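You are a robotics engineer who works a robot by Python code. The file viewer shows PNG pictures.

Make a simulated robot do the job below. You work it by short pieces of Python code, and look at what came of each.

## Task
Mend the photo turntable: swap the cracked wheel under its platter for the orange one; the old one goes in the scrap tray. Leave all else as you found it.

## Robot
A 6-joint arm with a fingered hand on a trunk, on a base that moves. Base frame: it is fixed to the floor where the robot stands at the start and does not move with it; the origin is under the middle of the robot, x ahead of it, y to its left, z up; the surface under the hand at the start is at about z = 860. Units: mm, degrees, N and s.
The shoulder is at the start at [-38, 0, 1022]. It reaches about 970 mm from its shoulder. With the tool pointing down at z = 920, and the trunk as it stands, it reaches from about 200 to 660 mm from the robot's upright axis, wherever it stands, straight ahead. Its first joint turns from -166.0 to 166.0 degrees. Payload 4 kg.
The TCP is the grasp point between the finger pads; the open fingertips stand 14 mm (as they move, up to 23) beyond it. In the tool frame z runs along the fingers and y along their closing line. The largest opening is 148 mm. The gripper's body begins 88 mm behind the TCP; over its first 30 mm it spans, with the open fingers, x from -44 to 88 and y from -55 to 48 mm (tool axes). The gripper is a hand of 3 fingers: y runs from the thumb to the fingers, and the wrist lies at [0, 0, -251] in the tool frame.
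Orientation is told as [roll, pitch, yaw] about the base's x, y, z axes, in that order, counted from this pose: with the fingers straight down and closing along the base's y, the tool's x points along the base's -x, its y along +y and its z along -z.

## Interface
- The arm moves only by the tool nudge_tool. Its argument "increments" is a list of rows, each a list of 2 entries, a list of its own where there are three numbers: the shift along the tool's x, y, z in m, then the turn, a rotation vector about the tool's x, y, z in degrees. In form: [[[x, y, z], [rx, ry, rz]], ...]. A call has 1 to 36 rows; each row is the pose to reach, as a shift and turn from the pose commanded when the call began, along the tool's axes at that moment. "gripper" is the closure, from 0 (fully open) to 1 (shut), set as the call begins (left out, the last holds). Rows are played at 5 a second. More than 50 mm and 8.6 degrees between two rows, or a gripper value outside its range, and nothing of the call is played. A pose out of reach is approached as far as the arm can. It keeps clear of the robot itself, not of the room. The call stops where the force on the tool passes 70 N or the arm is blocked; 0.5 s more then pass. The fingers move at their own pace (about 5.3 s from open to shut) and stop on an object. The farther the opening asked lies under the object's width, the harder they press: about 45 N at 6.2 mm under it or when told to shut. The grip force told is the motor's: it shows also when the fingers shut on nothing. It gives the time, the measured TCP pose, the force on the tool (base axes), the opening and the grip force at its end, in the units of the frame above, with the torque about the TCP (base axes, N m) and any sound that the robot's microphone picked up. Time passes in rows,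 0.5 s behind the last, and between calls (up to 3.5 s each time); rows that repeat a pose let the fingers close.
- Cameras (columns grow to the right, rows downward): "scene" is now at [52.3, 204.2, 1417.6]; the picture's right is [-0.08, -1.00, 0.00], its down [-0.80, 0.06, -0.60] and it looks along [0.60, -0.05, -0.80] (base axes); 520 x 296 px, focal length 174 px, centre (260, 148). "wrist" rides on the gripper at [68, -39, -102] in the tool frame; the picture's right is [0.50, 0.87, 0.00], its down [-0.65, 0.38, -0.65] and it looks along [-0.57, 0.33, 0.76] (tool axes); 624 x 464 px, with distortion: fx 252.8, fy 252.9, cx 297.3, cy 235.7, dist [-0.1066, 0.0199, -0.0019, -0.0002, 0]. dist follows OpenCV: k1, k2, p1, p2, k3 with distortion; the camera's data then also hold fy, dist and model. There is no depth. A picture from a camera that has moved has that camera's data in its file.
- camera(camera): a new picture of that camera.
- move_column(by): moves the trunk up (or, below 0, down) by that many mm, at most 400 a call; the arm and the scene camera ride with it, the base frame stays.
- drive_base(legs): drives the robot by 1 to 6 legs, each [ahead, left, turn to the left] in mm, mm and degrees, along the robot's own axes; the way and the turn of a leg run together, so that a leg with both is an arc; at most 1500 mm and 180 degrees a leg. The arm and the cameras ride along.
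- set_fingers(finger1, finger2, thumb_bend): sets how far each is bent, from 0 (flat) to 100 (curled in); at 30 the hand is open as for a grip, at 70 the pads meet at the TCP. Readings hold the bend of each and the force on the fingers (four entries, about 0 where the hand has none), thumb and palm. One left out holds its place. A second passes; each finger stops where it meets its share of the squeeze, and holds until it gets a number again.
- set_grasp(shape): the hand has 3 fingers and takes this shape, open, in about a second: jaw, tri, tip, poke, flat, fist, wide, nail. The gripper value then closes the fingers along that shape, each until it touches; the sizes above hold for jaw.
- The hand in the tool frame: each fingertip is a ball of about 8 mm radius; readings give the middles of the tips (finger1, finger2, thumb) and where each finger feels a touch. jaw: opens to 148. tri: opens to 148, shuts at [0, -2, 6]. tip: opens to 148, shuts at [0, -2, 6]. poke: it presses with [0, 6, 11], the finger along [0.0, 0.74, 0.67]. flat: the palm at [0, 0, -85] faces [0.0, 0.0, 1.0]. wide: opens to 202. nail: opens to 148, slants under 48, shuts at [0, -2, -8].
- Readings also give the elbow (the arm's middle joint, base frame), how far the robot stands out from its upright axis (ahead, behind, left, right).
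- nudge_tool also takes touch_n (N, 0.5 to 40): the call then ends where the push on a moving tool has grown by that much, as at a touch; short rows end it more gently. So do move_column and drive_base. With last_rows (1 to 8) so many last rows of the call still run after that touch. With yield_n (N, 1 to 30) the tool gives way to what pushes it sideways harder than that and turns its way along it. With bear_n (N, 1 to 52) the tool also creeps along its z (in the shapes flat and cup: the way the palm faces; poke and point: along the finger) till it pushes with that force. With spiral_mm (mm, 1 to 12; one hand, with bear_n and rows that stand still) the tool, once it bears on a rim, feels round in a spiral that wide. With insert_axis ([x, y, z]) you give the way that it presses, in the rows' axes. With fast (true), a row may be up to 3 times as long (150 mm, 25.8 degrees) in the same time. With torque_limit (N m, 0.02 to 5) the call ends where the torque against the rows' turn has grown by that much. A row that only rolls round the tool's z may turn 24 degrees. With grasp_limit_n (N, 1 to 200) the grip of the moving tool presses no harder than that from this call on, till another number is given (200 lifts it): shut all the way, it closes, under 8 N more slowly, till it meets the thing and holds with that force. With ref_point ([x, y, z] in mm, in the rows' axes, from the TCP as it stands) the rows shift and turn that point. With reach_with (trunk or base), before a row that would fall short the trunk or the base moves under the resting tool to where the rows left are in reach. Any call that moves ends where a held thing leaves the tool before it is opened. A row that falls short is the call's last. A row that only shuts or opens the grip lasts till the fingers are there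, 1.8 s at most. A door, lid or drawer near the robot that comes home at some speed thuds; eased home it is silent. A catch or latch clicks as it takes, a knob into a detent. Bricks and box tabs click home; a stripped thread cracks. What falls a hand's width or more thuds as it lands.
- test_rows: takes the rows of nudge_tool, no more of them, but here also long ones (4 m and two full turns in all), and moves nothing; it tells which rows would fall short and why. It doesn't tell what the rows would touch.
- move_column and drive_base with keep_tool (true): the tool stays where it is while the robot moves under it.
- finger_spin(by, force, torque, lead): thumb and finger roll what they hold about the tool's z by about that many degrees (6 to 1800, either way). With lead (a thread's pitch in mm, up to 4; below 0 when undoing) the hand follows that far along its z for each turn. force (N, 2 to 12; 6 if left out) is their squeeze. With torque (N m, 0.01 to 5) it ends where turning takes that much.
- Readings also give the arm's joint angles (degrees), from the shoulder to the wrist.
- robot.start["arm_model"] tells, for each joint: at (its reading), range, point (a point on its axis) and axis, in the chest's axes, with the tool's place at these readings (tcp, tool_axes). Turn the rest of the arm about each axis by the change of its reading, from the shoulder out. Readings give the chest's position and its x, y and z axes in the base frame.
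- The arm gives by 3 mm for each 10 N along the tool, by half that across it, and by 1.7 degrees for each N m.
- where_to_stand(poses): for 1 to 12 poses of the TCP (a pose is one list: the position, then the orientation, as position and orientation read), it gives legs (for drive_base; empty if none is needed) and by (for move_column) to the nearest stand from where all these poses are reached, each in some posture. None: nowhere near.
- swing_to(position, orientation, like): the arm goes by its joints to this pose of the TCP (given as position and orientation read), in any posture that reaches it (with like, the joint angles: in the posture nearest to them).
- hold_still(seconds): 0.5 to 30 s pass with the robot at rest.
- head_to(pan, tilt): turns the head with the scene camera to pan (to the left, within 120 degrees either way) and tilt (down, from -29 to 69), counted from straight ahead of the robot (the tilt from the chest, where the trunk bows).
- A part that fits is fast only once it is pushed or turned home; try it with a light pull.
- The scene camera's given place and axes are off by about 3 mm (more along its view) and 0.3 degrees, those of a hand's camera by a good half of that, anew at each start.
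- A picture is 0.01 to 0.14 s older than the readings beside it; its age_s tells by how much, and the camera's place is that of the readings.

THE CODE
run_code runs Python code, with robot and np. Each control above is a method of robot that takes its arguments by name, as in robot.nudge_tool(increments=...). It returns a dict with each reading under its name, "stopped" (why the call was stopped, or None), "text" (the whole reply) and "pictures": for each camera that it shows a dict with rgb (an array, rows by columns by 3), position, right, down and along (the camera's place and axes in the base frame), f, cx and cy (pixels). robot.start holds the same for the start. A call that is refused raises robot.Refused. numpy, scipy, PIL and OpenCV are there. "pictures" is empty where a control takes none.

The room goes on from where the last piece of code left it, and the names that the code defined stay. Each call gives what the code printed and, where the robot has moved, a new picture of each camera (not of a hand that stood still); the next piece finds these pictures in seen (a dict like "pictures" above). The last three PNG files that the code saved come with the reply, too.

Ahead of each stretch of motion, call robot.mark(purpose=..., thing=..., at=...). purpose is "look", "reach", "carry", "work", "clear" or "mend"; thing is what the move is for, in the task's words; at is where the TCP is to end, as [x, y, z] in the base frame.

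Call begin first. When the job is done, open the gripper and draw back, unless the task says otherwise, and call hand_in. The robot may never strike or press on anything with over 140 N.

Request:
begin()

```text
The code runs in /workdir/runs/start0.
clock: 0.0
position: [505.0, 131.8, 1129.2]
orientation: [-0.1, 0.0, 0.0]
contact_force: [-0.8, 0.3, 0.0]
ft_torque: [0.02, -0.01, 0.03]
opening: 148.2
grasp_force: 0.1
shape: jaw
bend: [30.0, 30.0, 30.0]
finger forces: [0.0, 0.1, 0.0, 0.0, 0.0, 0.0]
fingertips: [[70.6, 41.8, 5.6], [-71.0, 40.7, 5.5], [-0.3, -82.0, 5.1]]
joint angles: [-15.8, 18.3, 0.0, 59.5, -2.9, 91.6, -74.6]
elbow: [171.3, 41.4, 1330.5]
trunk travel left (down, up): [-172.0, 145.0]
robot x, y, heading: [-0.9, 0.8, 0.3]
stands out: [587.0, 313.0, 340.0, 260.0]
chest position: [-67.6, -0.2, 1028.7]
chest axes: [[0.9821, 0.0, -0.1886], [0.0, 1.0, 0.0], [0.1886, 0.0, 0.9821]]
head pan, tilt: [-4.5, 53.3]
at 0 s; pictures: scene, wrist
```

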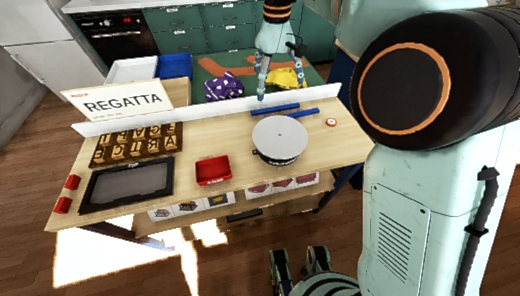

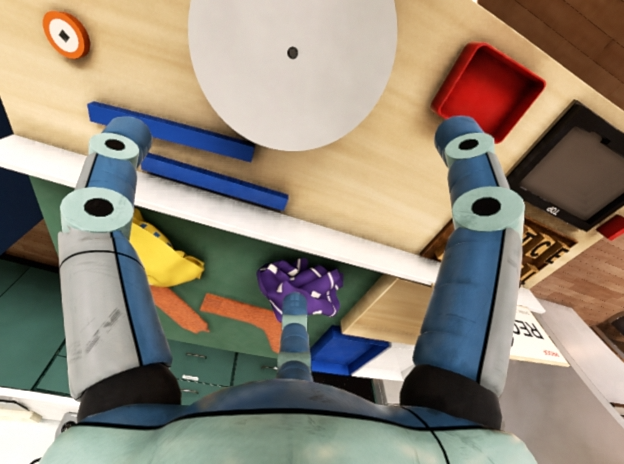

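```python
from PIL import Image
import cv2, os
print(robot.start.keys())
for k,v in robot.start['pictures'].items():
    print(k,{a:b for a,b in v.items() if a!='rgb'})
print(robot.start['arm_model'])
def sv(p,name,box=None,s=3):
    im=Image.fromarray(np.asarray(p['rgb']).astype(np.uint8))
    if box: im=im.crop(box)
    im=im.resize((int(im.width*s),int(im.height*s)),Image.BICUBIC); im.save(name)
S0=robot.start['pictures']
sv(S0['scene'],'a.png',(180,80,370,230),6)
sv(S0['wrist'],'b.png',None,2)
```

```text
dict_keys(['stopped', 'text', 'clock', 'position', 'orientation', 'contact_force', 'ft_torque', 'opening', 'grasp_force', 'shape', 'bend', 'finger forces', 'fingertips', 'joint angles', 'elbow', 'trunk travel left (down, up)', 'robot x, y, heading', 'stands out', 'chest position', 'chest axes', 'head pan, tilt', 'pictures', 'arm_model'])
scene {'position': array([  52.3,  204.2, 1417.6]), 'right': array([-0.0783, -0.9969,  0.    ]), 'down': array([-0.7994,  0.0628, -0.5976]), 'along': array([ 0.5957, -0.0468, -0.8018]), 'f': 174.2, 'cx': 260.0, 'cy': 148.0, 'age_s': 0.101}
wrist {'position': array([ 436.4,   92.1, 1231.2]), 'right': array([-0.4997,  0.8662, -0.0009]), 'down': array([0.6539, 0.3779, 0.6554]), 'along': array([ 0.5681,  0.3269, -0.7553]), 'f': 252.8, 'cx': 297.3, 'cy': 235.7, 'fy': 252.9, 'dist': array([-0.1066,  0.0199, -0.0019, -0.0002,  0.    ]), 'model': 'radial', 'age_s': 0.09}
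{'at': [-15.76, 18.33, 0.0, 59.51, -2.95, 91.64, -74.59], 'range': [[-164.0, 164.0], [-84.0, 118.0], [0.0, 0.0], [2.0, 147.0], [-164.0, 164.0], [-115.0, 115.0], [-172.0, 172.0]], 'point': [[30.0, 0.0, -167.5], [30.0, 0.0, 0.0], [64.0, 9.6, 106.6], [178.1, 41.8, 343.4], [274.4, 69.0, 403.9], [495.5, 131.4, 453.4], [508.8, 131.4, 384.7]], 'axis': [[0.0, 0.0, -1.0], [-0.2716, 0.9624, 0.0], [0.0, 0.0, 0.0], [-0.2716, 0.9624, 0.0], [0.9408, 0.2655, 0.2107], [-0.2608, 0.9641, -0.0503], [0.1894, 0.0, -0.9819]], 'slides': [False, False, False, False, False, False, False], 'tcp': [543.0, 131.4, 207.3], 'tool_axes': [[-0.9819, 0.0001, -0.1894], [0.0001, 1.0, 0.0001], [0.1894, 0.0, -0.9819]]}
at 0 s; pictures: a.png, b.png
```

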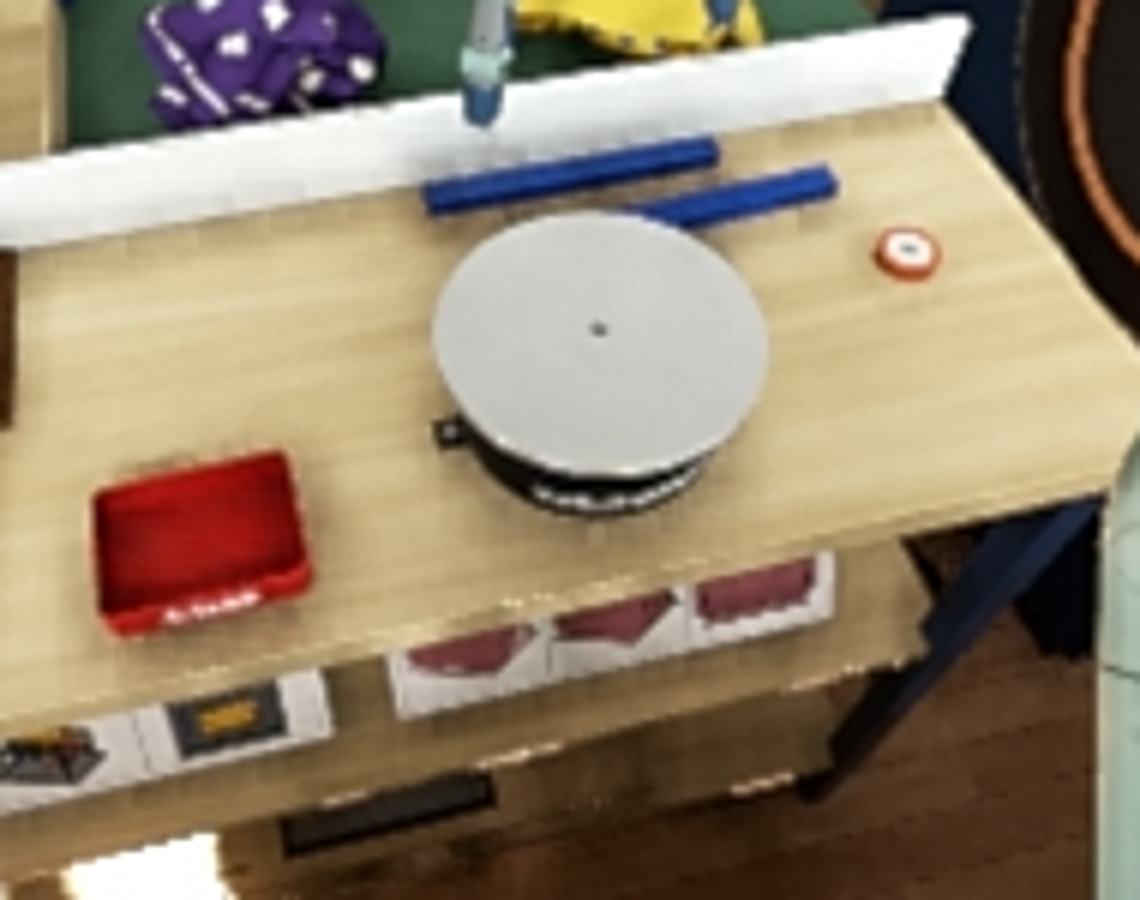

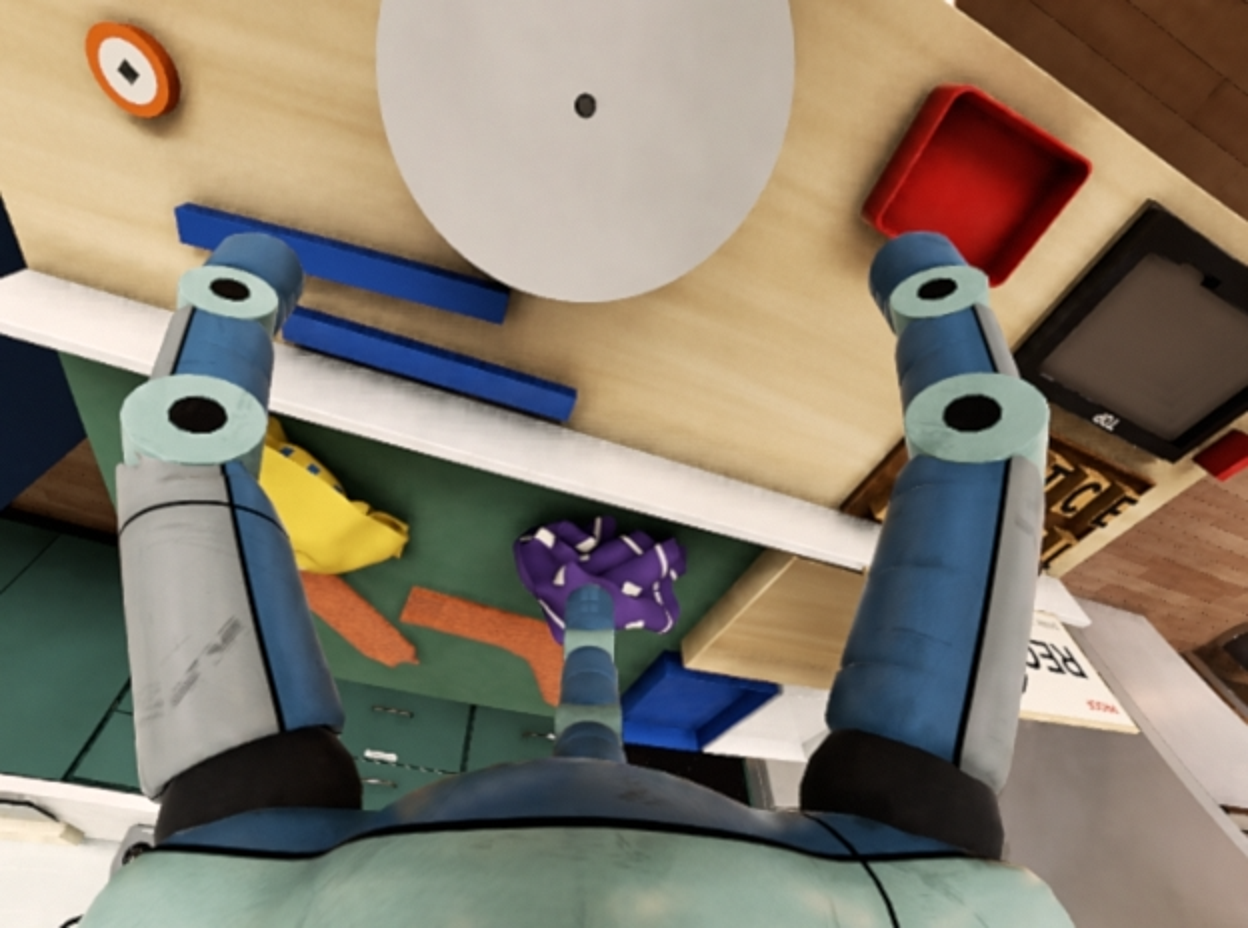

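```python
def ray(p,u,v):
    if 'dist' in p:
        K=np.array([[p['f'],0,p['cx']],[0,p['fy'],p['cy']],[0,0,1]])
        x,y=cv2.undistortPointsIter(np.array([[[u,v]]],float),K,np.array(p['dist']),None,None,(3,100,1e-9))[0,0]
    else: x,y=(u-p['cx'])/p['f'],(v-p['cy'])/p['f']
    d=x*np.array(p['right'])+y*np.array(p['down'])+np.array(p['along'])
    return np.array(p['position'],float),d/np.linalg.norm(d)
def onz(p,u,v,z):
    o,d=ray(p,u,v); return o+d*(z-o[2])/d[2]
def proj(p,P):
    P=np.atleast_2d(np.array(P,float))-np.array(p['position'])
    c=np.stack([P@p['right'],P@p['down'],P@p['along']],1)
    x,y=c[:,0]/c[:,2],c[:,1]/c[:,2]
    if 'dist' in p:
        k1,k2,p1,p2,k3=p['dist']; r2=x*x+y*y; k=1+k1*r2+k2*r2**2+k3*r2**3
        x,y=x*k+2*p1*x*y+p2*(r2+2*x*x), y*k+p1*(r2+2*y*y)+2*p2*x*y
    return np.stack([x*p['f']+p['cx'],y*p.get('fy',p['f'])+p['cy']],1)
def tri(*obs):
    A=np.zeros((3,3));b=np.zeros(3);rs=[]
    for p,u,v in obs:
        o,d=ray(p,u,v);M=np.eye(3)-np.outer(d,d);A+=M;b+=M@o;rs.append((o,M))
    X=np.linalg.solve(A,b); return X.round(1),[round(float(np.linalg.norm(M@(X-o))),1) for o,M in rs]
np.set_printoptions(suppress=True,precision=2,linewidth=160)
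sc,wr=S0['scene'],S0['wrist']
s=lambda x,y:(sc,180+x/6-.5,80+y/6-.5)
w=lambda x,y:(wr,x/2-.5,y/2-.5)
print('centre',tri(s(599,328),w(585,105)))
print('wheel',tri(s(908,248),w(128,71)))
print('rail1 L',tri(s(425,187),w(577,398)), 'R',tri(s(715,140),w(285,335)))
print('rail2 R',tri(s(832,170),w(176,212)))
print('tray',tri(s(285,452),w(865,212)),tri(s(312,575),w(948,86)),tri(s(108,622),w(1092,165)))
for z in (920,930,940):
    print(z,[ onz(*w(x,y),z) for x,y in [(585,105),(377,60),(794,60),(585,302)]])
    print(z,[ onz(*s(x,y),z) for x,y in [(599,328),(433,335),(768,345),(590,212),(610,474)]])
r=robot.camera(camera='scene'); sc1=r['pictures']['scene']; print(r['text'])
sv(sc,'a.png',(235,100,325,175),14)
sv(wr,'b.png',(20,0,320,230),4)
```

```text
centre (array([455. ,  99.8, 949.3]), [3.7, 3.7])
wheel (array([ 562.4, -139.5,  893.8]), [1.8, 1.8])
rail1 L (array([630.8, 192.8, 904.5]), [9.7, 9.7]) R (array([689.6, -28. , 892.9]), [1.5, 1.5])
rail2 R (array([615.5, -92. , 922.7]), [2.1, 2.1])
tray (array([418. , 289.3, 888.1]), [8.6, 8.6]) (array([338.1, 275.9, 883.8]), [3.8, 3.8]) (array([313.4, 385.6, 892.9]), [2.8, 2.8])
920 [array([455.81,  96.68, 920.  ]), array([488.37,  -5.03, 920.  ]), array([384.12, 176.52, 920.  ]), array([549.68, 149.34, 920.  ])]
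920 [array([481.39,  97.06, 920.  ]), array([483.78, 201.79, 920.  ]), array([459.22,  -5.89, 920.  ]), array([587.41,  87.9 , 920.  ]), array([371.83, 106.71, 920.  ])]
930 [array([455.19,  96.53, 930.  ]), array([486.7 ,  -1.91, 930.  ]), array([385.8 , 173.81, 930.  ]), array([546.04, 147.5 , 930.  ])]
930 [array([472.77,  99.21, 930.  ]), array([475.1 , 201.84, 930.  ]), array([451.04,  -1.67, 930.  ]), array([576.66,  90.23, 930.  ]), array([365.41, 108.67, 930.  ])]
940 [array([454.57,  96.38, 940.  ]), array([485.03,   1.21, 940.  ]), array([387.48, 171.1 , 940.  ]), array([542.4 , 145.66, 940.  ])]
940 [array([464.15, 101.36, 940.  ]), array([466.43, 201.88, 940.  ]), array([442.87,   2.55, 940.  ]), array([565.9 ,  92.57, 940.  ]), array([358.99, 110.63, 940.  ])]
taken
at 0 s; pictures: a.png, b.png
```

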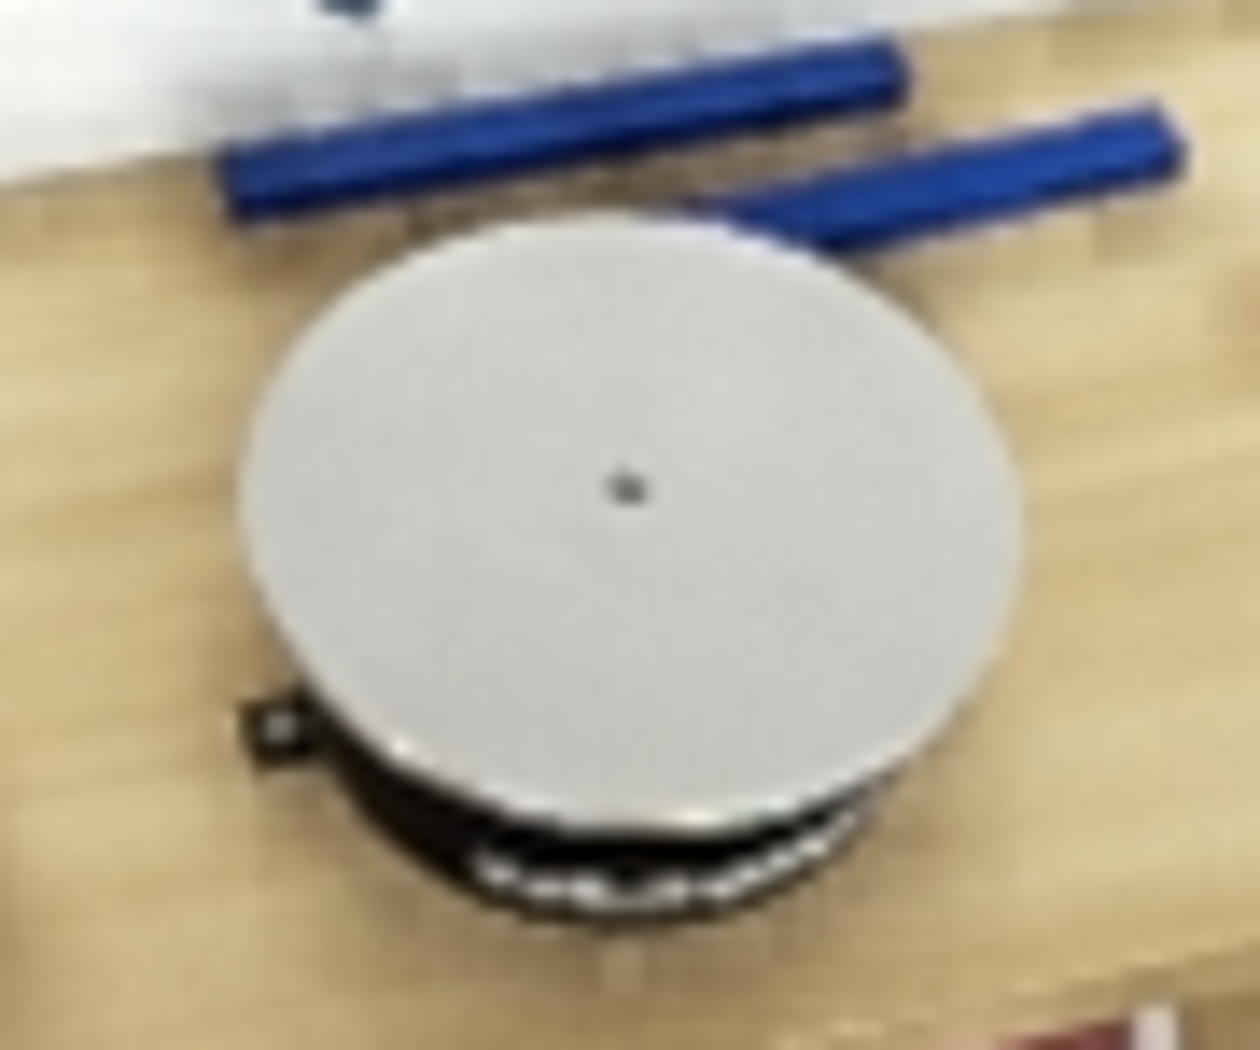

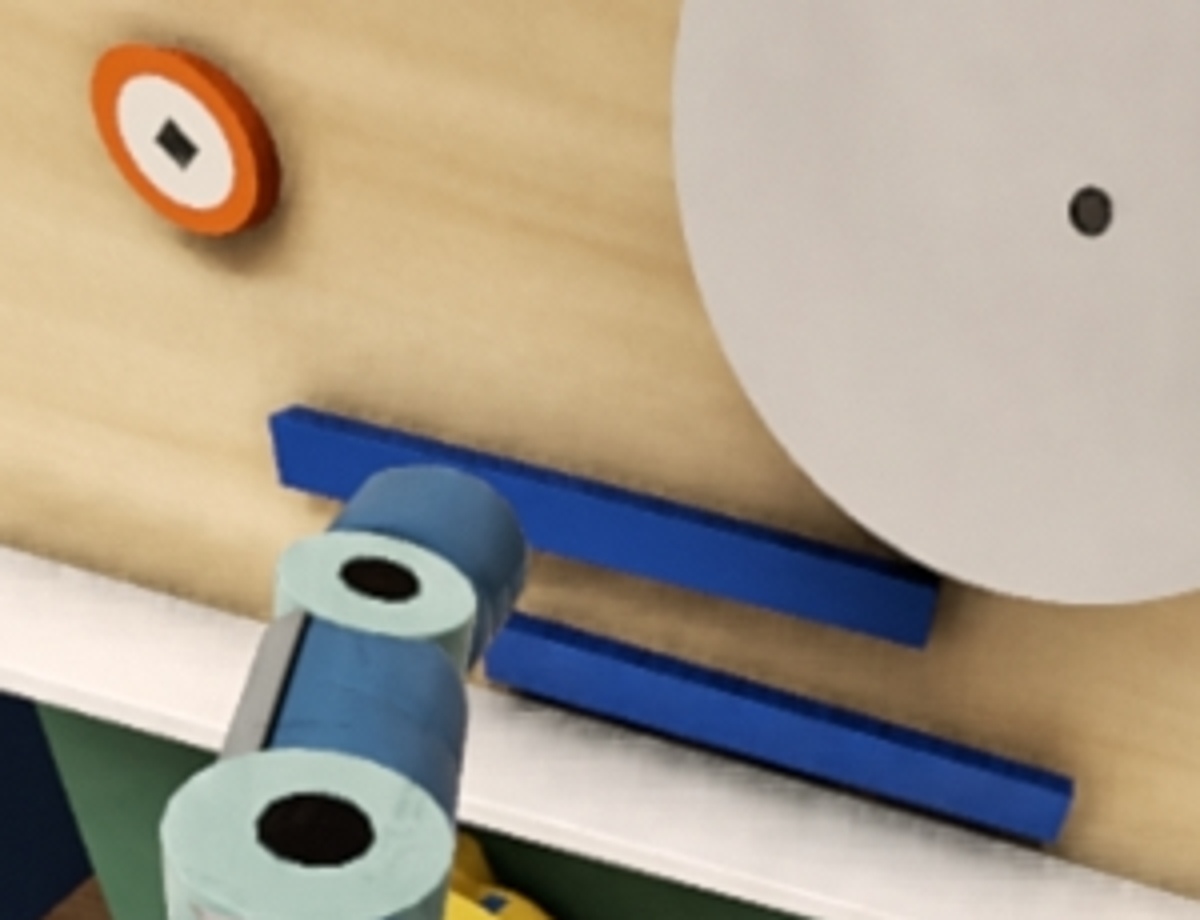

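```python
from scipy.optimize import least_squares
from scipy.ndimage import map_coordinates, gaussian_filter
def circ(c,R,n=180,a0=0,a1=360):
    a=np.radians(np.linspace(a0,a1,n,endpoint=False)); return np.stack([c[0]+R*np.cos(a),c[1]+R*np.sin(a),np.full(n,c[2])],1)
def edges(p,c,R,feat,span=4,n=180,thr=8):
    P=proj(p,circ(c,R,n)); Q=proj(p,circ(c,R*1.02,n)); T=np.roll(P,-1,0)-np.roll(P,1,0)
    N=np.stack([T[:,1],-T[:,0]],1); N/=np.linalg.norm(N,axis=1)[:,None]; N*=np.sign(((Q-P)*N).sum(1))[:,None]
    F=feat(np.asarray(p['rgb']).astype(float)); t=np.arange(-span,span+.01,.1); out=[]
    for a,b in zip(P,N):
        xy=a+t[:,None]*b
        if xy.min()<1 or xy[:,0].max()>F.shape[1]-2 or xy[:,1].max()>F.shape[0]-2: continue
        v=map_coordinates(F,[xy[:,1],xy[:,0]],order=1); g=-np.gradient(gaussian_filter(v,5),t); i=g.argmax()
        if g[i]>thr and 2<i<len(t)-3: out.append(xy[i])
    return np.array(out)
def fitc(p,E,z):
    X=np.array([onz(p,u,v,z) for u,v in E])
    f=least_squares(lambda q:np.hypot(X[:,0]-q[0],X[:,1]-q[1])-q[2],[X[:,0].mean(),X[:,1].mean(),50],loss='soft_l1',f_scale=.5)
    return f.x,np.median(abs(f.fun))
B=lambda a:a[...,2]
Ew=edges(wr,[454.6,96.4,940],100.3,B,5); Es=edges(sc,[463,101.5,940],101,B,3)
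print(len(Ew),len(Es))
for z in (920,930,940,950,960): print(z,fitc(wr,Ew,z),fitc(sc,Es,z),fitc(sc,Es+.5,z))
sv(sc,'a.png',(30,50,400,270),4)
sv(wr,'b.png',(400,0,624,300),4)
```

```text
115 180
920 (array([456.09,  96.92, 107.57]), np.float64(0.11886322198610344)) (array([479.37,  97.17, 107.11]), np.float64(1.6847492649045037)) (array([476.74,  95.59, 106.7 ]), np.float64(1.574293975908418))
930 (array([455.46,  96.77, 104.12]), np.float64(0.11494697622859462)) (array([470.79,  99.32, 104.96]), np.float64(1.651243506345594)) (array([468.21,  97.78, 104.55]), np.float64(1.5421998202825264))
940 (array([454.82,  96.61, 100.66]), np.float64(0.11103802622164949)) (array([462.2 , 101.47, 102.81]), np.float64(1.617763315943776)) (array([459.68,  99.96, 102.41]), np.float64(1.510111715138585))
950 (array([454.19,  96.46,  97.2 ]), np.float64(0.10713644405846878)) (array([453.62, 103.62, 100.65]), np.float64(1.5843152016259054)) (array([451.15, 102.14, 100.26]), np.float64(1.4780274842992114))
960 (array([453.56,  96.3 ,  93.75]), np.float64(0.10324220210125645)) (array([445.04, 105.77,  98.5 ]), np.float64(1.5508984470333118)) (array([442.62, 104.32,  98.12]), np.float64(1.445951157164643))
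at 0 s; pictures: a.png, b.png
```

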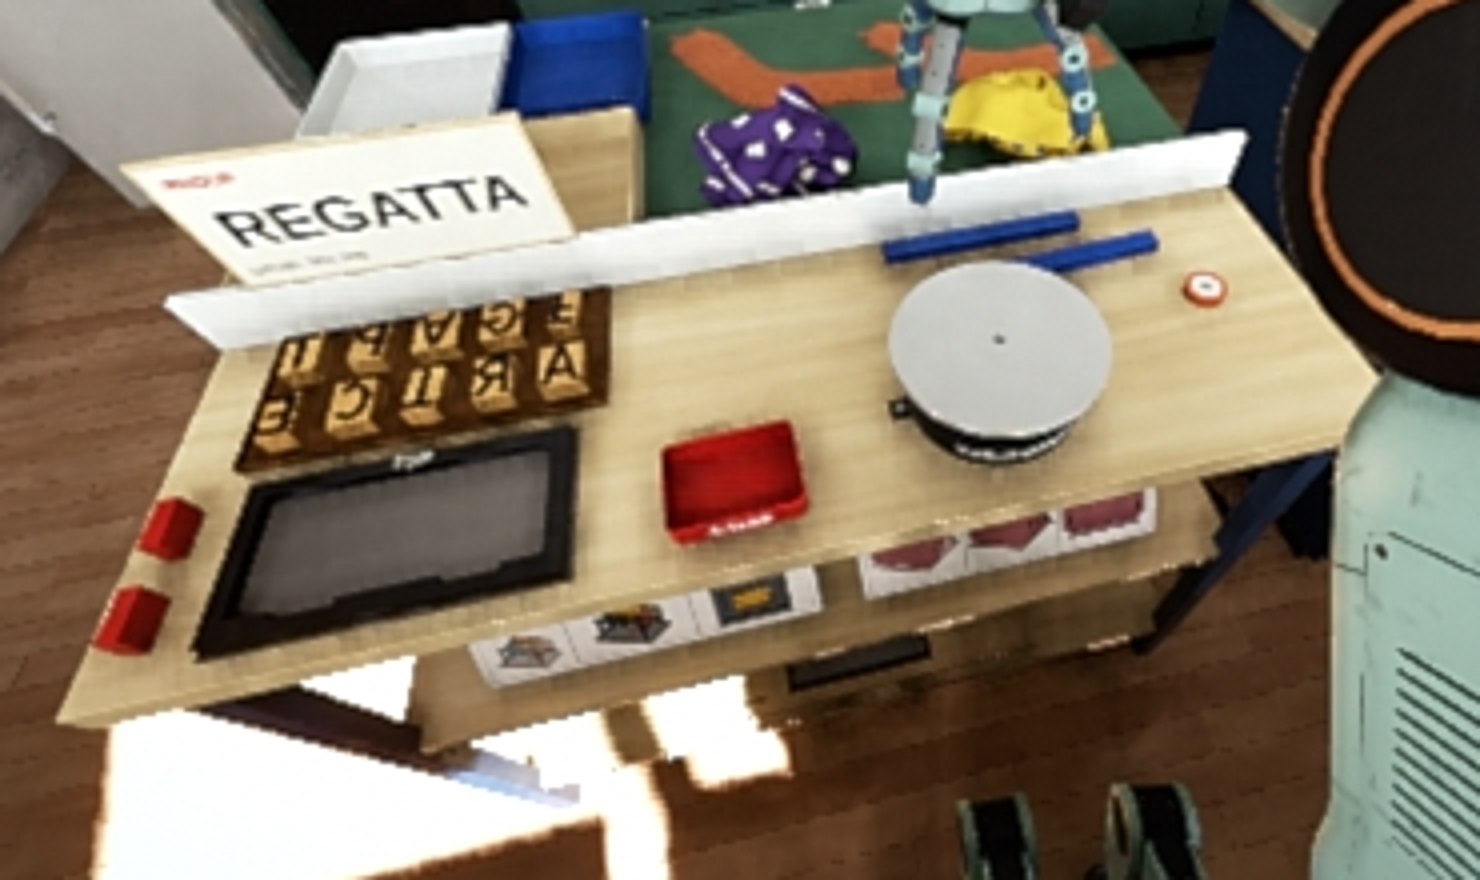

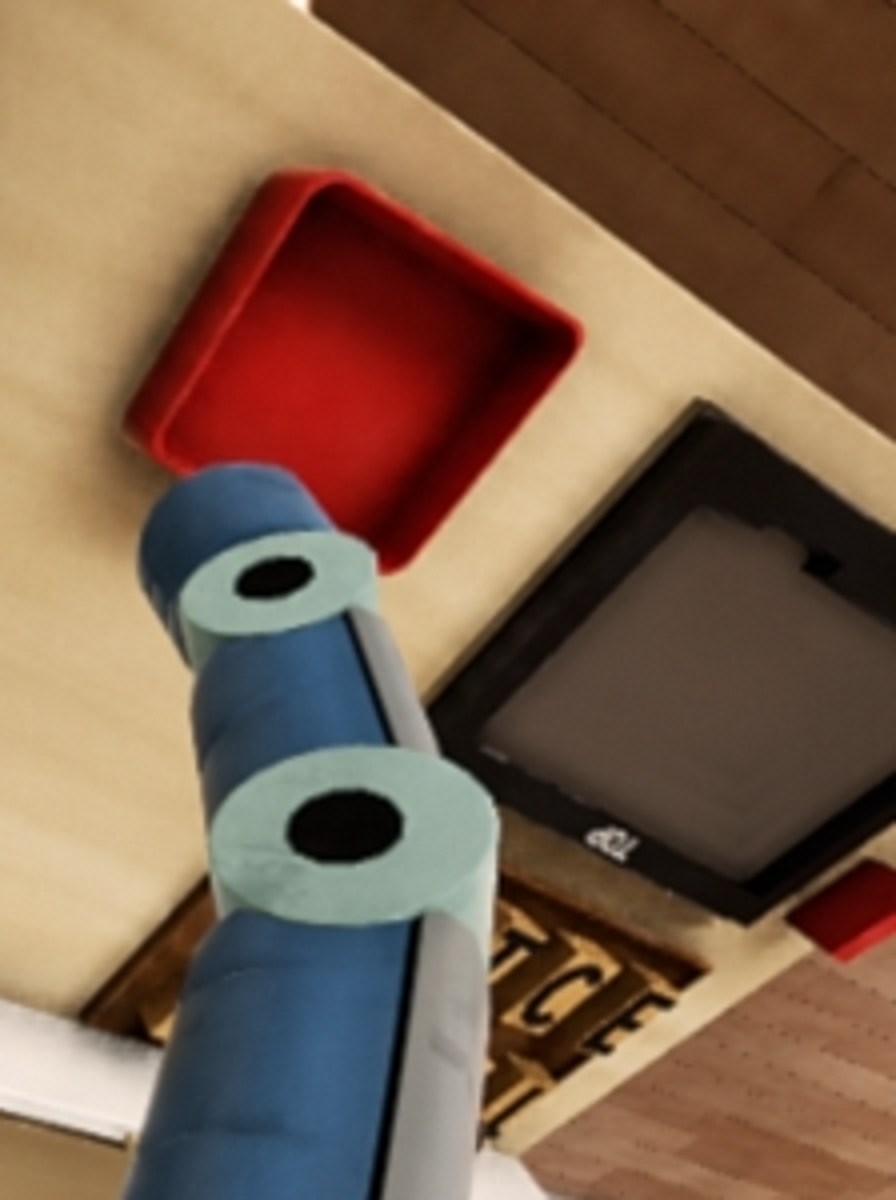

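```python
def top(p,z,x0,x1,y0,y1,s=1.5,grid=50):
    xs=np.arange(x1,x0,-1/s); ys=np.arange(y1,y0,-1/s)
    Y,X=np.meshgrid(ys,xs); P=np.stack([X.ravel(),Y.ravel(),np.full(X.size,z)],1)
    uv=proj(p,P).reshape(*X.shape,2).astype(np.float32)
    c=(P-p['position']); bad=((c@p['along'])/np.linalg.norm(c,axis=1)<0.4).reshape(X.shape); uv[bad]=-10
    im=cv2.remap(np.asarray(p['rgb']).astype(np.uint8),uv[...,0],uv[...,1],cv2.INTER_CUBIC); ov=im.copy()
    for x in range(int(np.ceil(x0/grid))*grid,int(x1),grid):
        v=int(round((x1-x)*s)); cv2.line(ov,(0,v),(im.shape[1],v),(0,255,255),1); 
    for y in range(int(np.ceil(y0/grid))*grid,int(y1),grid):
        u=int(round((y1-y)*s)); cv2.line(ov,(u,0),(u,im.shape[0]),(0,255,255),1)
    im=cv2.addWeighted(im,.75,ov,.25,0)
    for x in range(int(np.ceil(x0/grid))*grid,int(x1),grid): cv2.putText(im,str(x),(2,int((x1-x)*s)-2),0,.4,(255,0,255),1)
    for y in range(int(np.ceil(y0/grid))*grid,int(y1),grid): cv2.putText(im,str(y),(int((y1-y)*s)+2,12),0,.4,(255,0,255),1)
    return im
Image.fromarray(top(sc,865,200,800,-350,550)).save('a.png')
Image.fromarray(top(wr,865,200,800,-350,550)).save('b.png')
```

```text
at 0 s; pictures: a.png, b.png
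```

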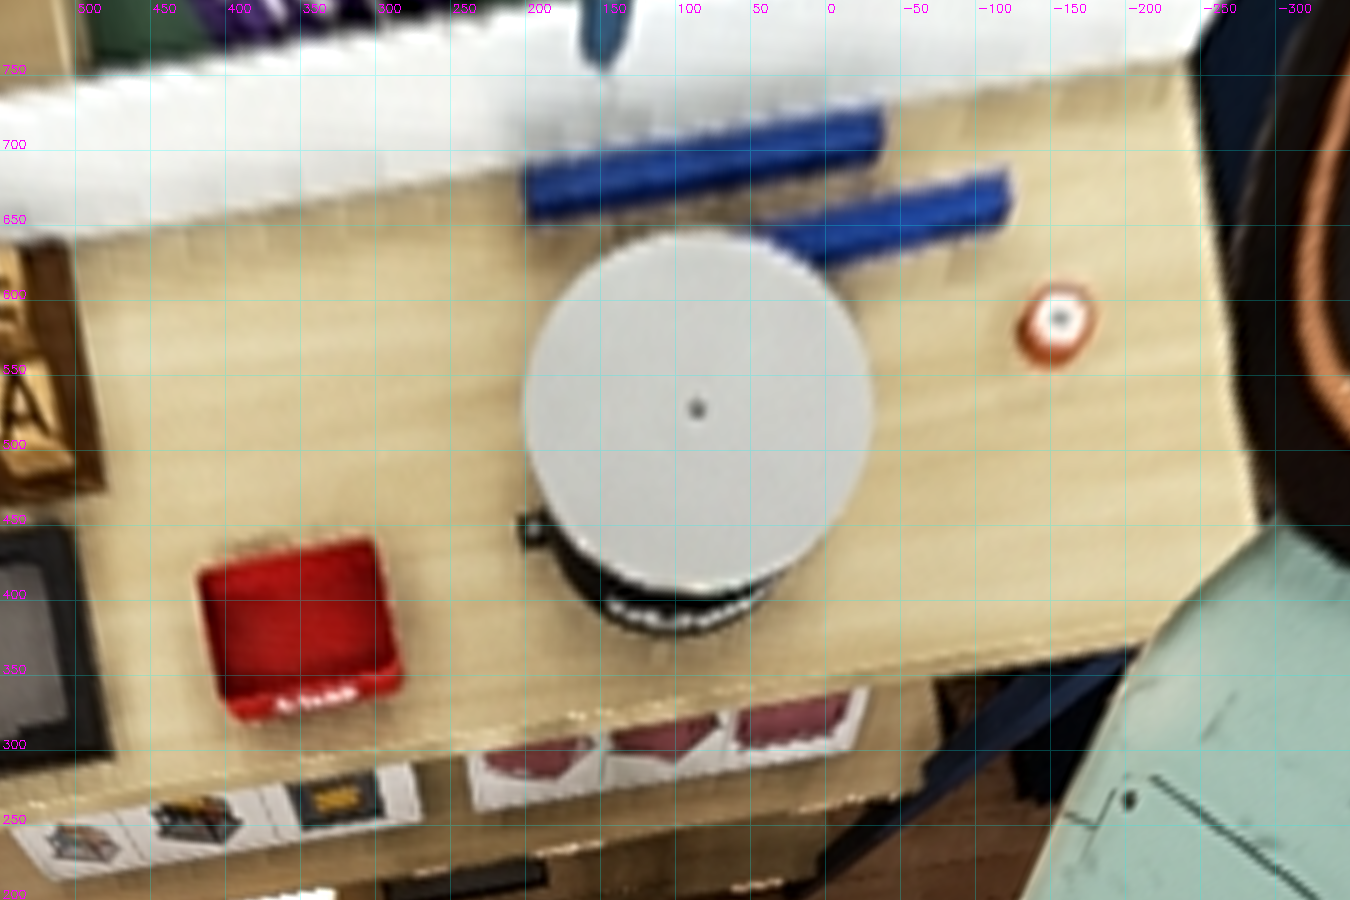

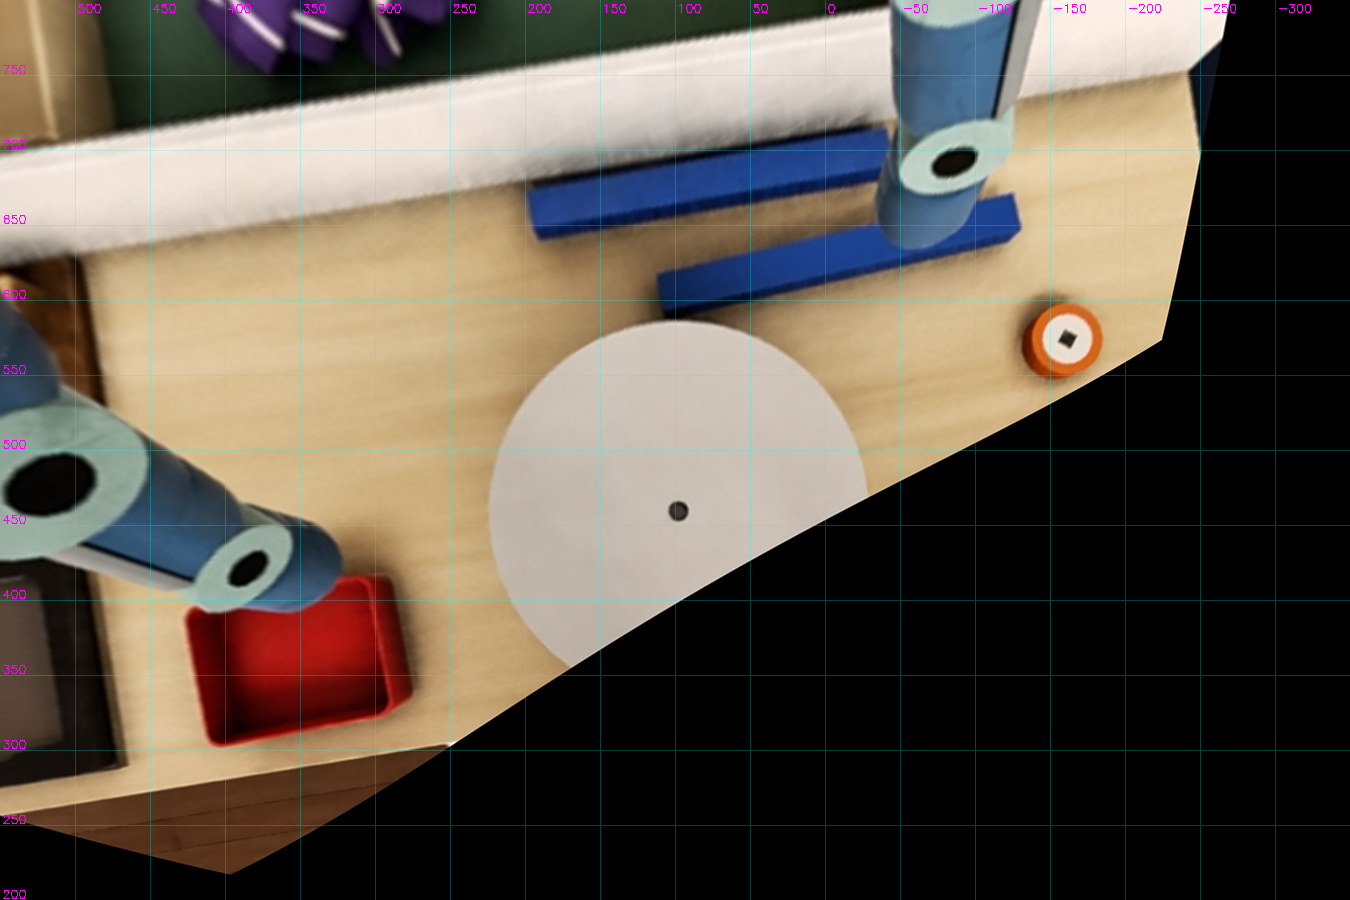

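```python
from scipy.spatial.transform import Rotation as Rot, Slerp
R0=np.diag([-1.,1,-1])
def Rof(o): return Rot.from_euler('xyz',o,degrees=True).as_matrix()@R0
def Oof(R): return Rot.from_matrix(R@R0.T).as_euler('xyz',degrees=True)
last=robot.start
cmd=[np.array(last['position'],float),Rof(last['orientation'])]
def rel(P,R,base=None):
    p0,r0=base or cmd
    return [list(map(float,r0.T@(np.array(P,float)-p0)/1000)),list(map(float,Rot.from_matrix(r0.T@R).as_rotvec(degrees=True)))]
def side(h,up=0): return Rof([90+up,0,h-90])
def dirh(h): return np.array([np.cos(np.radians(h)),np.sin(np.radians(h)),0])
C=np.array([456,98,936.]); D=np.array([415,-125,872.])
for h in (30,40,50,60):
    t=robot.test_rows(increments=[rel(C-dirh(h)*150+[0,0,60],side(h)),rel(C-dirh(h)*150,side(h)),rel(C-dirh(h)*85,side(h)),rel(C-dirh(h)*85+[0,0,50],side(h))])
    print(h,t['text'])
for h in (10,20,30):
    t=robot.test_rows(increments=[rel(C-dirh(50)*85+[0,0,50],side(50)),rel(D-dirh(h)*85+[0,0,110],side(h)),rel(D-dirh(h)*85,side(h)),rel(D-dirh(h)*130,side(h))])
    print('down',h,t['text'])
# finger geometry
Rs=cmd[1];Ps=cmd[0]
for name,uv,ang in [('f1 dist',(468,144.5),30),('f1 mid',(486,206),30),('th dist',(115,144.5),-90),('th mid',(98.5,206.5),-90)]:
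    o,d=ray(wr,*uv);o=Rs.T@(o-Ps);d=Rs.T@d;e=dirh(ang);n=np.cross([0,0,1],e);n*=np.sign(n@o)
    for off in (9,11):
        X=o+d*(off-n@o)/(n@d);print(name,off,round(X@e,1),round(X[2],1))
```

```text
30 would fall short: row 1, 2, 3, 4 (row 1: joint 3 at its end (1 is at the shoulder); short by 68.0 mm and 28.0 degrees; no clear posture reaches the last pose from here; it does with the base -71.0 mm ahead and 71.0 to the left; it does with the tool turned by [-11.0, 18.0, 21.0] degrees about the base axes; with reach_with the robot looks for a place from which the rows are in reach)
fingertips at the last pose, as now bent (base frame): [[352.0, 120.0, 1026.0], [423.0, -3.0, 1026.0], [387.0, 59.0, 903.0]]
40 would fall short: row 1, 2, 3, 4 (row 1: joint 3 at its end (1 is at the shoulder); short by 35.0 mm and 14.0 degrees; the last pose is in reach with the trunk moved by 100.0 mm; with reach_with the robot looks for a place from which the rows are in reach)
fingertips at the last pose, as now bent (base frame): [[350.0, 101.0, 1026.0], [441.0, -7.0, 1026.0], [395.0, 47.0, 903.0]]
50 would fall short: row 2, 3 (row 2: joint 6 at its end (1 is at the shoulder); short by 41.0 mm and 0.0 degrees; another posture of the arm reaches the last pose; with reach_with the robot looks for a place from which the rows are in reach)
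fingertips at the last pose, as now bent (base frame): [[351.0, 83.0, 1026.0], [459.0, -8.0, 1026.0], [405.0, 37.0, 903.0]]
60 every row is in reach
fingertips at the last pose, as now bent (base frame): [[355.0, 65.0, 1026.0], [478.0, -6.0, 1026.0], [416.0, 30.0, 903.0]]
down 10 would fall short: row 2, 3, 4 (row 2: joint 6 at its end (1 is at the shoulder); short by 145.0 mm and 35.0 degrees; the last pose is in reach with the trunk moved by 50.0 mm; with reach_with the robot looks for a place from which the rows are in reach)
fingertips at the last pose, as now bent (base frame): [[280.0, -77.0, 912.0], [305.0, -216.0, 911.0], [293.0, -146.0, 789.0]]
down 20 would fall short: row 2, 3, 4 (row 2: joint 6 at its end (1 is at the shoulder); short by 111.0 mm and 19.0 degrees; another posture of the arm reaches the last pose; with reach_with the robot looks for a place from which the rows are in reach)
fingertips at the last pose, as now bent (base frame): [[274.0, -101.0, 912.0], [323.0, -234.0, 911.0], [298.0, -167.0, 789.0]]
down 30 would fall short: row 3, 4 (row 3: joint 6 at its end (1 is at the shoulder); short by 87.0 mm and 0.0 degrees; another posture of the arm reaches the last pose; with reach_with the robot looks for a place from which the rows are in reach)
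fingertips at the last pose, as now bent (base frame): [[272.0, -126.0, 912.0], [343.0, -249.0, 911.0], [307.0, -187.0, 789.0]]
f1 dist 9 78.2 -13.2
f1 dist 11 76.9 -16.2
f1 mid 9 67.0 -45.5
f1 mid 11 66.1 -47.3
th dist 9 81.1 -16.4
th dist 11 79.7 -19.3
th mid 9 69.2 -47.1
th mid 11 68.2 -49.0
at 0 s; pictures: scene, wrist
```

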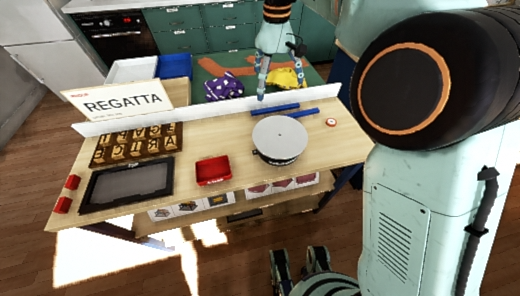

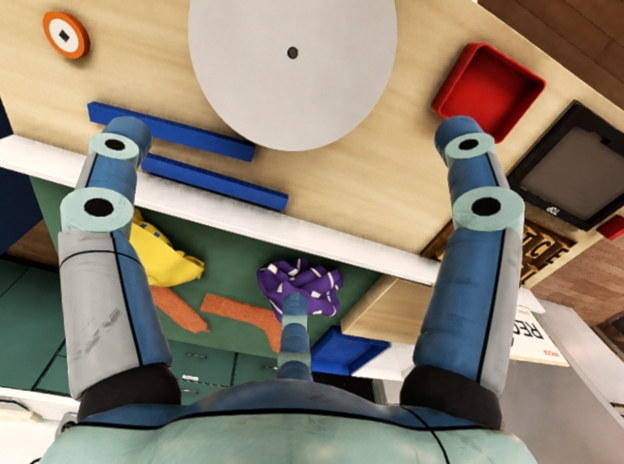

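```python
AM=robot.start['arm_model']; AT=np.array(AM['at']); RG=np.array(AM['range']); J=[0,1,3,4,5,6]
def fk(q,ch,pts=False):
    R=np.eye(3);t=np.zeros(3);PP=[]
    for k,i in enumerate(J):
        a=np.array(AM['axis'][i]);a/=np.linalg.norm(a);p=np.array(AM['point'][i]);PP.append(R@p+t)
        r=Rot.from_rotvec(a*np.radians(q[k]-AT[i])).as_matrix()
        t=t+R@(p-r@p);R=R@r
    cp,cR=ch
    P=cp+cR@(R@np.array(AM['tcp'])+t);RR=cR@R@np.array(AM['tool_axes']).T
    return (P,RR,[cp+cR@x for x in PP]) if pts else (P,RR)
def chest(r,d=(0,0,0)): return np.array(r['chest position'])+d,np.array(r['chest axes']).T
print(fk(AT[J],chest(last)))
def ik(P,R,ch,q0):
    def f(q):
        p,r=fk(q,ch);return np.r_[p-P,Rot.from_matrix(r@R.T).as_rotvec()*300]
    s=least_squares(f,q0,method='lm');return s.x,np.linalg.norm(s.fun)
def iks(P,R,ch):
    wv=P-R[:,2]*251-ch[0]-[30,0,0]; j1=-np.degrees(np.arctan2(wv[1],wv[0]))
    q,e=ik(P,R,ch,[j1,30,110,0,-60,0]); q=(q+180)%360-180
    q2=q+[0,0,0,180,-2*q[4],180]; q2=(q2+180)%360-180
    if q[4]>0:q,q2=q2,q
    return q.round(0),q2[3:].round(0),round(e,1)
for d in [(0,0,0),(-100,0,0)]:
    ch=chest(last,d);print('base',d)
    for h in (30,45,60):
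        for r_ in (150,85): print('TT',h,r_,*iks(C-dirh(h)*r_,side(h),ch))
    for h in (10,20,30,45):
        for r_ in (130,85): print('DN',h,r_,*iks(D-dirh(h)*r_,side(h),ch))
    for P in ([570,-148,885],[456,98,930],[370,345,890]): print('down',P,*iks(np.array(P),Rof([0,0,0]),ch))
```

```text
(array([ 504.78,  131.2 , 1129.88]), array([[-1.,  0.,  0.],
       [ 0.,  1.,  0.],
       [-0.,  0., -1.]]))
base (0, 0, 0)
TT 30 150 [  32.   35.  160.  -66. -106.  -20.] [114. 106. 160.] 0.0
TT 30 85 [  18.   31.  155.  -49. -103.  -10.] [131. 103. 170.] 0.0
TT 45 150 [ 40.  32. 144. -85. -97.  -4.] [ 95.  97. 176.] 0.0
TT 45 85 [ 27.  31. 142. -72. -96.  -1.] [108.  96. 179.] 0.0
TT 60 150 [ 39.  35. 126. -97. -98.   9.] [  83.   98. -171.] 0.0
TT 60 85 [ 30.  34. 127. -88. -95.  10.] [  92.   95. -170.] 0.0
DN 10 130 [  61.   52.  151.  -77. -107.  -25.] [103. 107. 155.] 0.0
DN 10 85 [  51.   49.  149.  -65. -109.  -19.] [115. 109. 161.] 0.0
DN 20 130 [  64.   49.  141.  -87. -101.  -14.] [ 93. 101. 166.] 0.0
DN 20 85 [  56.   47.  141.  -78. -102.  -12.] [102. 102. 168.] 0.0
DN 30 130 [ 65.  48. 131. -95. -99.  -5.] [ 85.  99. 175.] 0.0
DN 30 85 [ 57.  47. 131. -87. -99.  -4.] [ 93.  99. 176.] 0.0
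DN 45 130 [  62.   51.  113. -105. -102.    8.] [  75.  102. -172.] 0.0
DN 45 85 [  56.   49.  116. -100. -100.    7.] [  80.  100. -173.] 0.0
down [570, -148, 885] [  14.   36.   69. -177.  -64.   75.] [   3.   64. -105.] 0.0
down [456, 98, 930] [-12.  15.  99. 177. -56. 104.] [ -3.  56. -76.] 0.0
down [370, 345, 890] [-42.  25.  94. 171. -54. 137.] [ -9.  54. -43.] 0.0
base (-100, 0, 0)
TT 30 150 [ 22.  30. 147. -52. -97.  -3.] [128.  97. 177.] 0.0
TT 30 85 [ 12.  30. 139. -42. -92.   2.] [ 138.   92. -178.] 0.0
TT 45 150 [ 30.  33. 130. -74. -93.   8.] [ 106.   93. -172.] 0.0
TT 45 85 [ 21.  33. 127. -65. -89.  11.] [ 115.   89. -169.] 0.0
TT 60 150 [ 32.  39. 110. -89. -96.  21.] [  91.   96. -159.] 0.0
TT 60 85 [ 24.  38. 110. -82. -92.  22.] [  98.   92. -158.] 0.0
DN 10 130 [  43.   46.  143.  -55. -106.   -9.] [125. 106. 171.] 0.0
DN 10 85 [  37.   44.  139.  -47. -103.   -4.] [133. 103. 176.] 0.0
DN 20 130 [  49.   46.  134.  -69. -100.   -3.] [111. 100. 177.] 0.0
DN 20 85 [ 42.  45. 131. -62. -98.   0.] [ 118.   98. -180.] 0.0
DN 30 130 [ 52.  47. 122. -81. -98.   5.] [  99.   98. -175.] 0.0
DN 30 85 [ 46.  46. 121. -74. -96.   7.] [ 106.   96. -173.] 0.0
DN 45 130 [  52.   52.  103.  -94. -100.   18.] [  86.  100. -162.] 0.0
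DN 45 85 [ 47.  51. 104. -89. -98.  18.] [  91.   98. -162.] 0.0
down [570, -148, 885] [  12.   65.   12. -178.  -92.   78.] [   2.   92. -102.] 6.3
down [456, 98, 930] [-10.  29.  74. 178. -66. 101.] [ -2.  66. -79.] 0.0
down [370, 345, 890] [-36.  35.  73. 173. -63. 129.] [ -7.  63. -51.] 0.0
at 0 s; pictures: none, as the robot has not moved
```

```python
from scipy.interpolate import PchipInterpolator
def plan(wps,step=30,ang=6.5,ease=True):
    Ps=[cmd[0]]+[np.array(p,float) for p,_ in wps]; Rs=[cmd[1]]
    for _,r in wps: Rs.append(Rs[-1] if r is None else r)
    L=[max(np.linalg.norm(Ps[i+1]-Ps[i])/step,np.degrees(Rot.from_matrix(Rs[i].T@Rs[i+1]).magnitude())/ang,1e-3) for i in range(len(wps))]
    s=np.r_[0,np.cumsum(L)]; n=int(np.ceil(s[-1]))
    wts=np.ones(n)
    if ease and n>=3: wts=np.r_[.5,np.ones(n-1),.5]
    t=np.clip(np.cumsum(wts)/wts.sum()*s[-1],0,s[-1])
    pp=PchipInterpolator(s,np.array(Ps))(t); rr=Slerp(s,Rot.from_matrix(np.array(Rs)))(t).as_matrix()
    return list(zip(pp,rr))
KEYS=['clock','position','orientation','contact_force','ft_torque','opening','grasp_force','finger forces','fingertips','joint angles']
def go(wps,step=30,ang=6.5,ease=True,hold=0,pre=0,test=False,**kw):
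    global last
    pl=plan(wps,step,ang,ease) if wps else []
    pl=[tuple(cmd)]*pre+pl; pl+= [pl[-1]]*hold
    rows=[rel(p,r) for p,r in pl]
    if test: print(len(rows),robot.test_rows(increments=rows)['text']); return
    last=robot.nudge_tool(increments=rows,**kw)
    if last['stopped'] or 'bear_n' in kw or 'yield_n' in kw: cmd[:]=[np.array(last['position'],float),Rof(last['orientation'])]
    else: cmd[:]=list(pl[-1])
    print(last['text']); return last
ch=chest(last)
for h in (62,65):
    for r_,z in ((165,1000),(165,950),(88,938),(88,990)):
        P=C-dirh(h)*r_;P[2]=z;print(h,r_,z,*iks(P,side(h),ch))
H=64
Rmid=Slerp([0,1],Rot.from_matrix([cmd[1],side(H)]))(0.6).as_matrix()
Pmid=np.array([410,-25,1060.]); Ppre=C-dirh(H)*165; Ppre[2]=960
go([(Pmid,Rmid),(Ppre,side(H))],test=True)
robot.mark(purpose='reach',thing='platter',at=list(C-dirh(H)*90))
r=go([(Pmid,Rmid)],step=22,gripper=0.65); W1=r['pictures']
```

```text
62 165 1000 [  42.   27.  125. -100. -101.   19.] [  80.  101. -161.] 0.0
62 165 950 [  41.   34.  123. -101. -100.   13.] [  79.  100. -167.] 0.0
62 88 938 [ 30.  34. 125. -91. -96.  11.] [  89.   96. -169.] 0.0
62 88 990 [ 31.  26. 127. -91. -96.  18.] [  89.   96. -162.] 0.0
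65 165 1000 [  41.   28.  121. -102. -103.   21.] [  78.  103. -159.] 0.0
65 165 950 [  40.   35.  119. -102. -101.   15.] [  78.  101. -165.] 0.0
65 88 938 [ 30.  35. 122. -93. -96.  13.] [  87.   96. -167.] 0.0
65 88 990 [ 31.  27. 123. -93. -97.  20.] [  87.   97. -160.] 0.0
16 every row is in reach
fingertips at the last pose, as now bent (base frame): [[322.0, -14.0, 1000.0], [450.0, -76.0, 1000.0], [386.0, -45.0, 877.0]]
clock: 2.5
position: [409.5, -25.3, 1058.1]
orientation: [54.2, -5.3, -15.9]
contact_force: [-1.5, -0.3, -0.6]
ft_torque: [0.02, 0.01, 0.01]
opening: 52.5
grasp_force: 0.0
shape: jaw
bend: [56.0, 56.0, 56.0]
finger forces: [0.0, 0.0, 0.0, 0.1, 0.0, 0.0]
fingertips: [[28.4, 16.2, 4.5], [-28.6, 16.3, 5.8], [0.1, -33.7, 5.9]]
joint angles: [32.8, 5.5, 0.0, 110.6, 59.1, 81.7, -134.1]
elbow: [94.2, -42.0, 1371.5]
joints allow a turn about the tool's z of: [300.0, -30.0]
trunk travel left (down, up): [-172.0, 145.0]
robot x, y, heading: [-0.9, 0.8, 0.3]
stands out: [465.0, 313.0, 340.0, 279.0]
chest position: [-67.5, -0.2, 1028.7]
chest axes: [[0.982, 0.0, -0.1886], [0.0, 1.0, 0.0], [0.1886, 0.0, 0.982]]
head pan, tilt: [-4.5, 53.3]
at 2 s; pictures: scene, wrist
```

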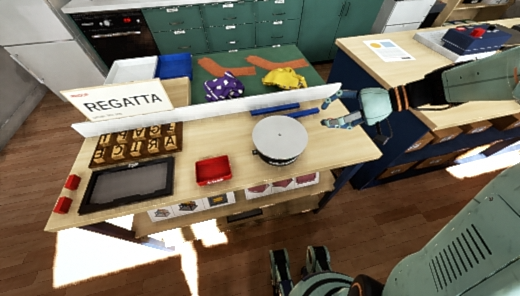

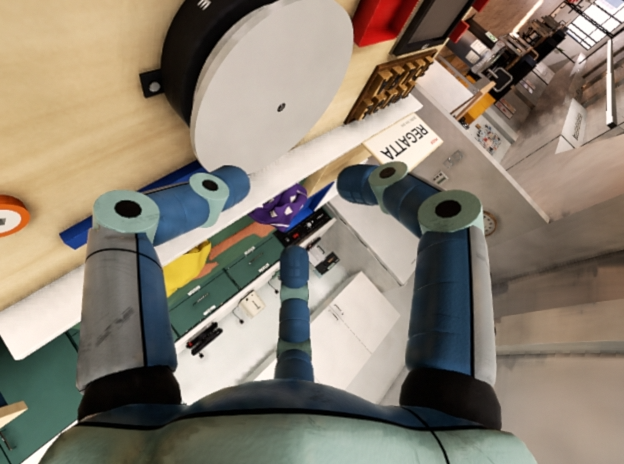

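```python
w1=W1['wrist']
sv(w1,'a.png',(120,0,420,240),4)
sv(W1['scene'],'b.png',(240,60,460,180),6)
print('centre',tri((wr,292.2,52.3),(w1,281,107)))
def tool(p,r): 
    q=dict(p);R=Rof(r['orientation']);P=np.array(r['position'])
    q['position']=R.T@(p['position']-P)
    for k in('right','down','along'):q[k]=R.T@p[k]
    return q
wt=tool(w1,last)
for name,uv,ang in [('f1 dist',(388,173),30),('f1 mid',(447,208),30),('th dist',(210,185),-90),('th mid',(128,208),-90)]:
    o,d=ray(wt,*uv);e=dirh(ang);n=np.cross([0,0,1],e);n*=np.sign(n@o)
    X=o+d*(9-n@o)/(n@d);print(name,round(X@e,1),round(X[2],1))
```

```text
Traceback (most recent call last):
  File "code8", line 2, in <module>
    w1=W1['wrist']
       ~~^^^^^^^^^
KeyError: 'wrist'
at 2 s; pictures: none, as the robot has not moved
```

```python
W1=dict(seen); w1=W1['wrist']
sv(w1,'a.png',(120,0,420,240),4)
sv(W1['scene'],'b.png',(240,60,460,180),6)
print('centre',tri((wr,292.2,52.3),(w1,281,107)))
def tool(p,r): 
    q=dict(p);R=Rof(r['orientation']);P=np.array(r['position'])
    q['position']=R.T@(p['position']-P)
    for k in('right','down','along'):q[k]=R.T@p[k]
    return q
wt=tool(w1,last)
for name,uv,ang in [('f1 dist',(388,173),30),('f1 mid',(447,208),30),('th dist',(210,185),-90),('th mid',(128,208),-90)]:
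    o,d=ray(wt,*uv);e=dirh(ang);n=np.cross([0,0,1],e);n*=np.sign(n@o)
    X=o+d*(9-n@o)/(n@d);print(name,round(X@e,1),round(X[2],1))
```

```text
centre (array([454.2,  97.1, 938.5]), [0.7, 0.7])
f1 dist 48.1 -10.2
f1 mid 58.0 -42.2
th dist 44.7 -17.3
th mid 62.3 -45.5
at 2 s; pictures: a.png, b.png
```

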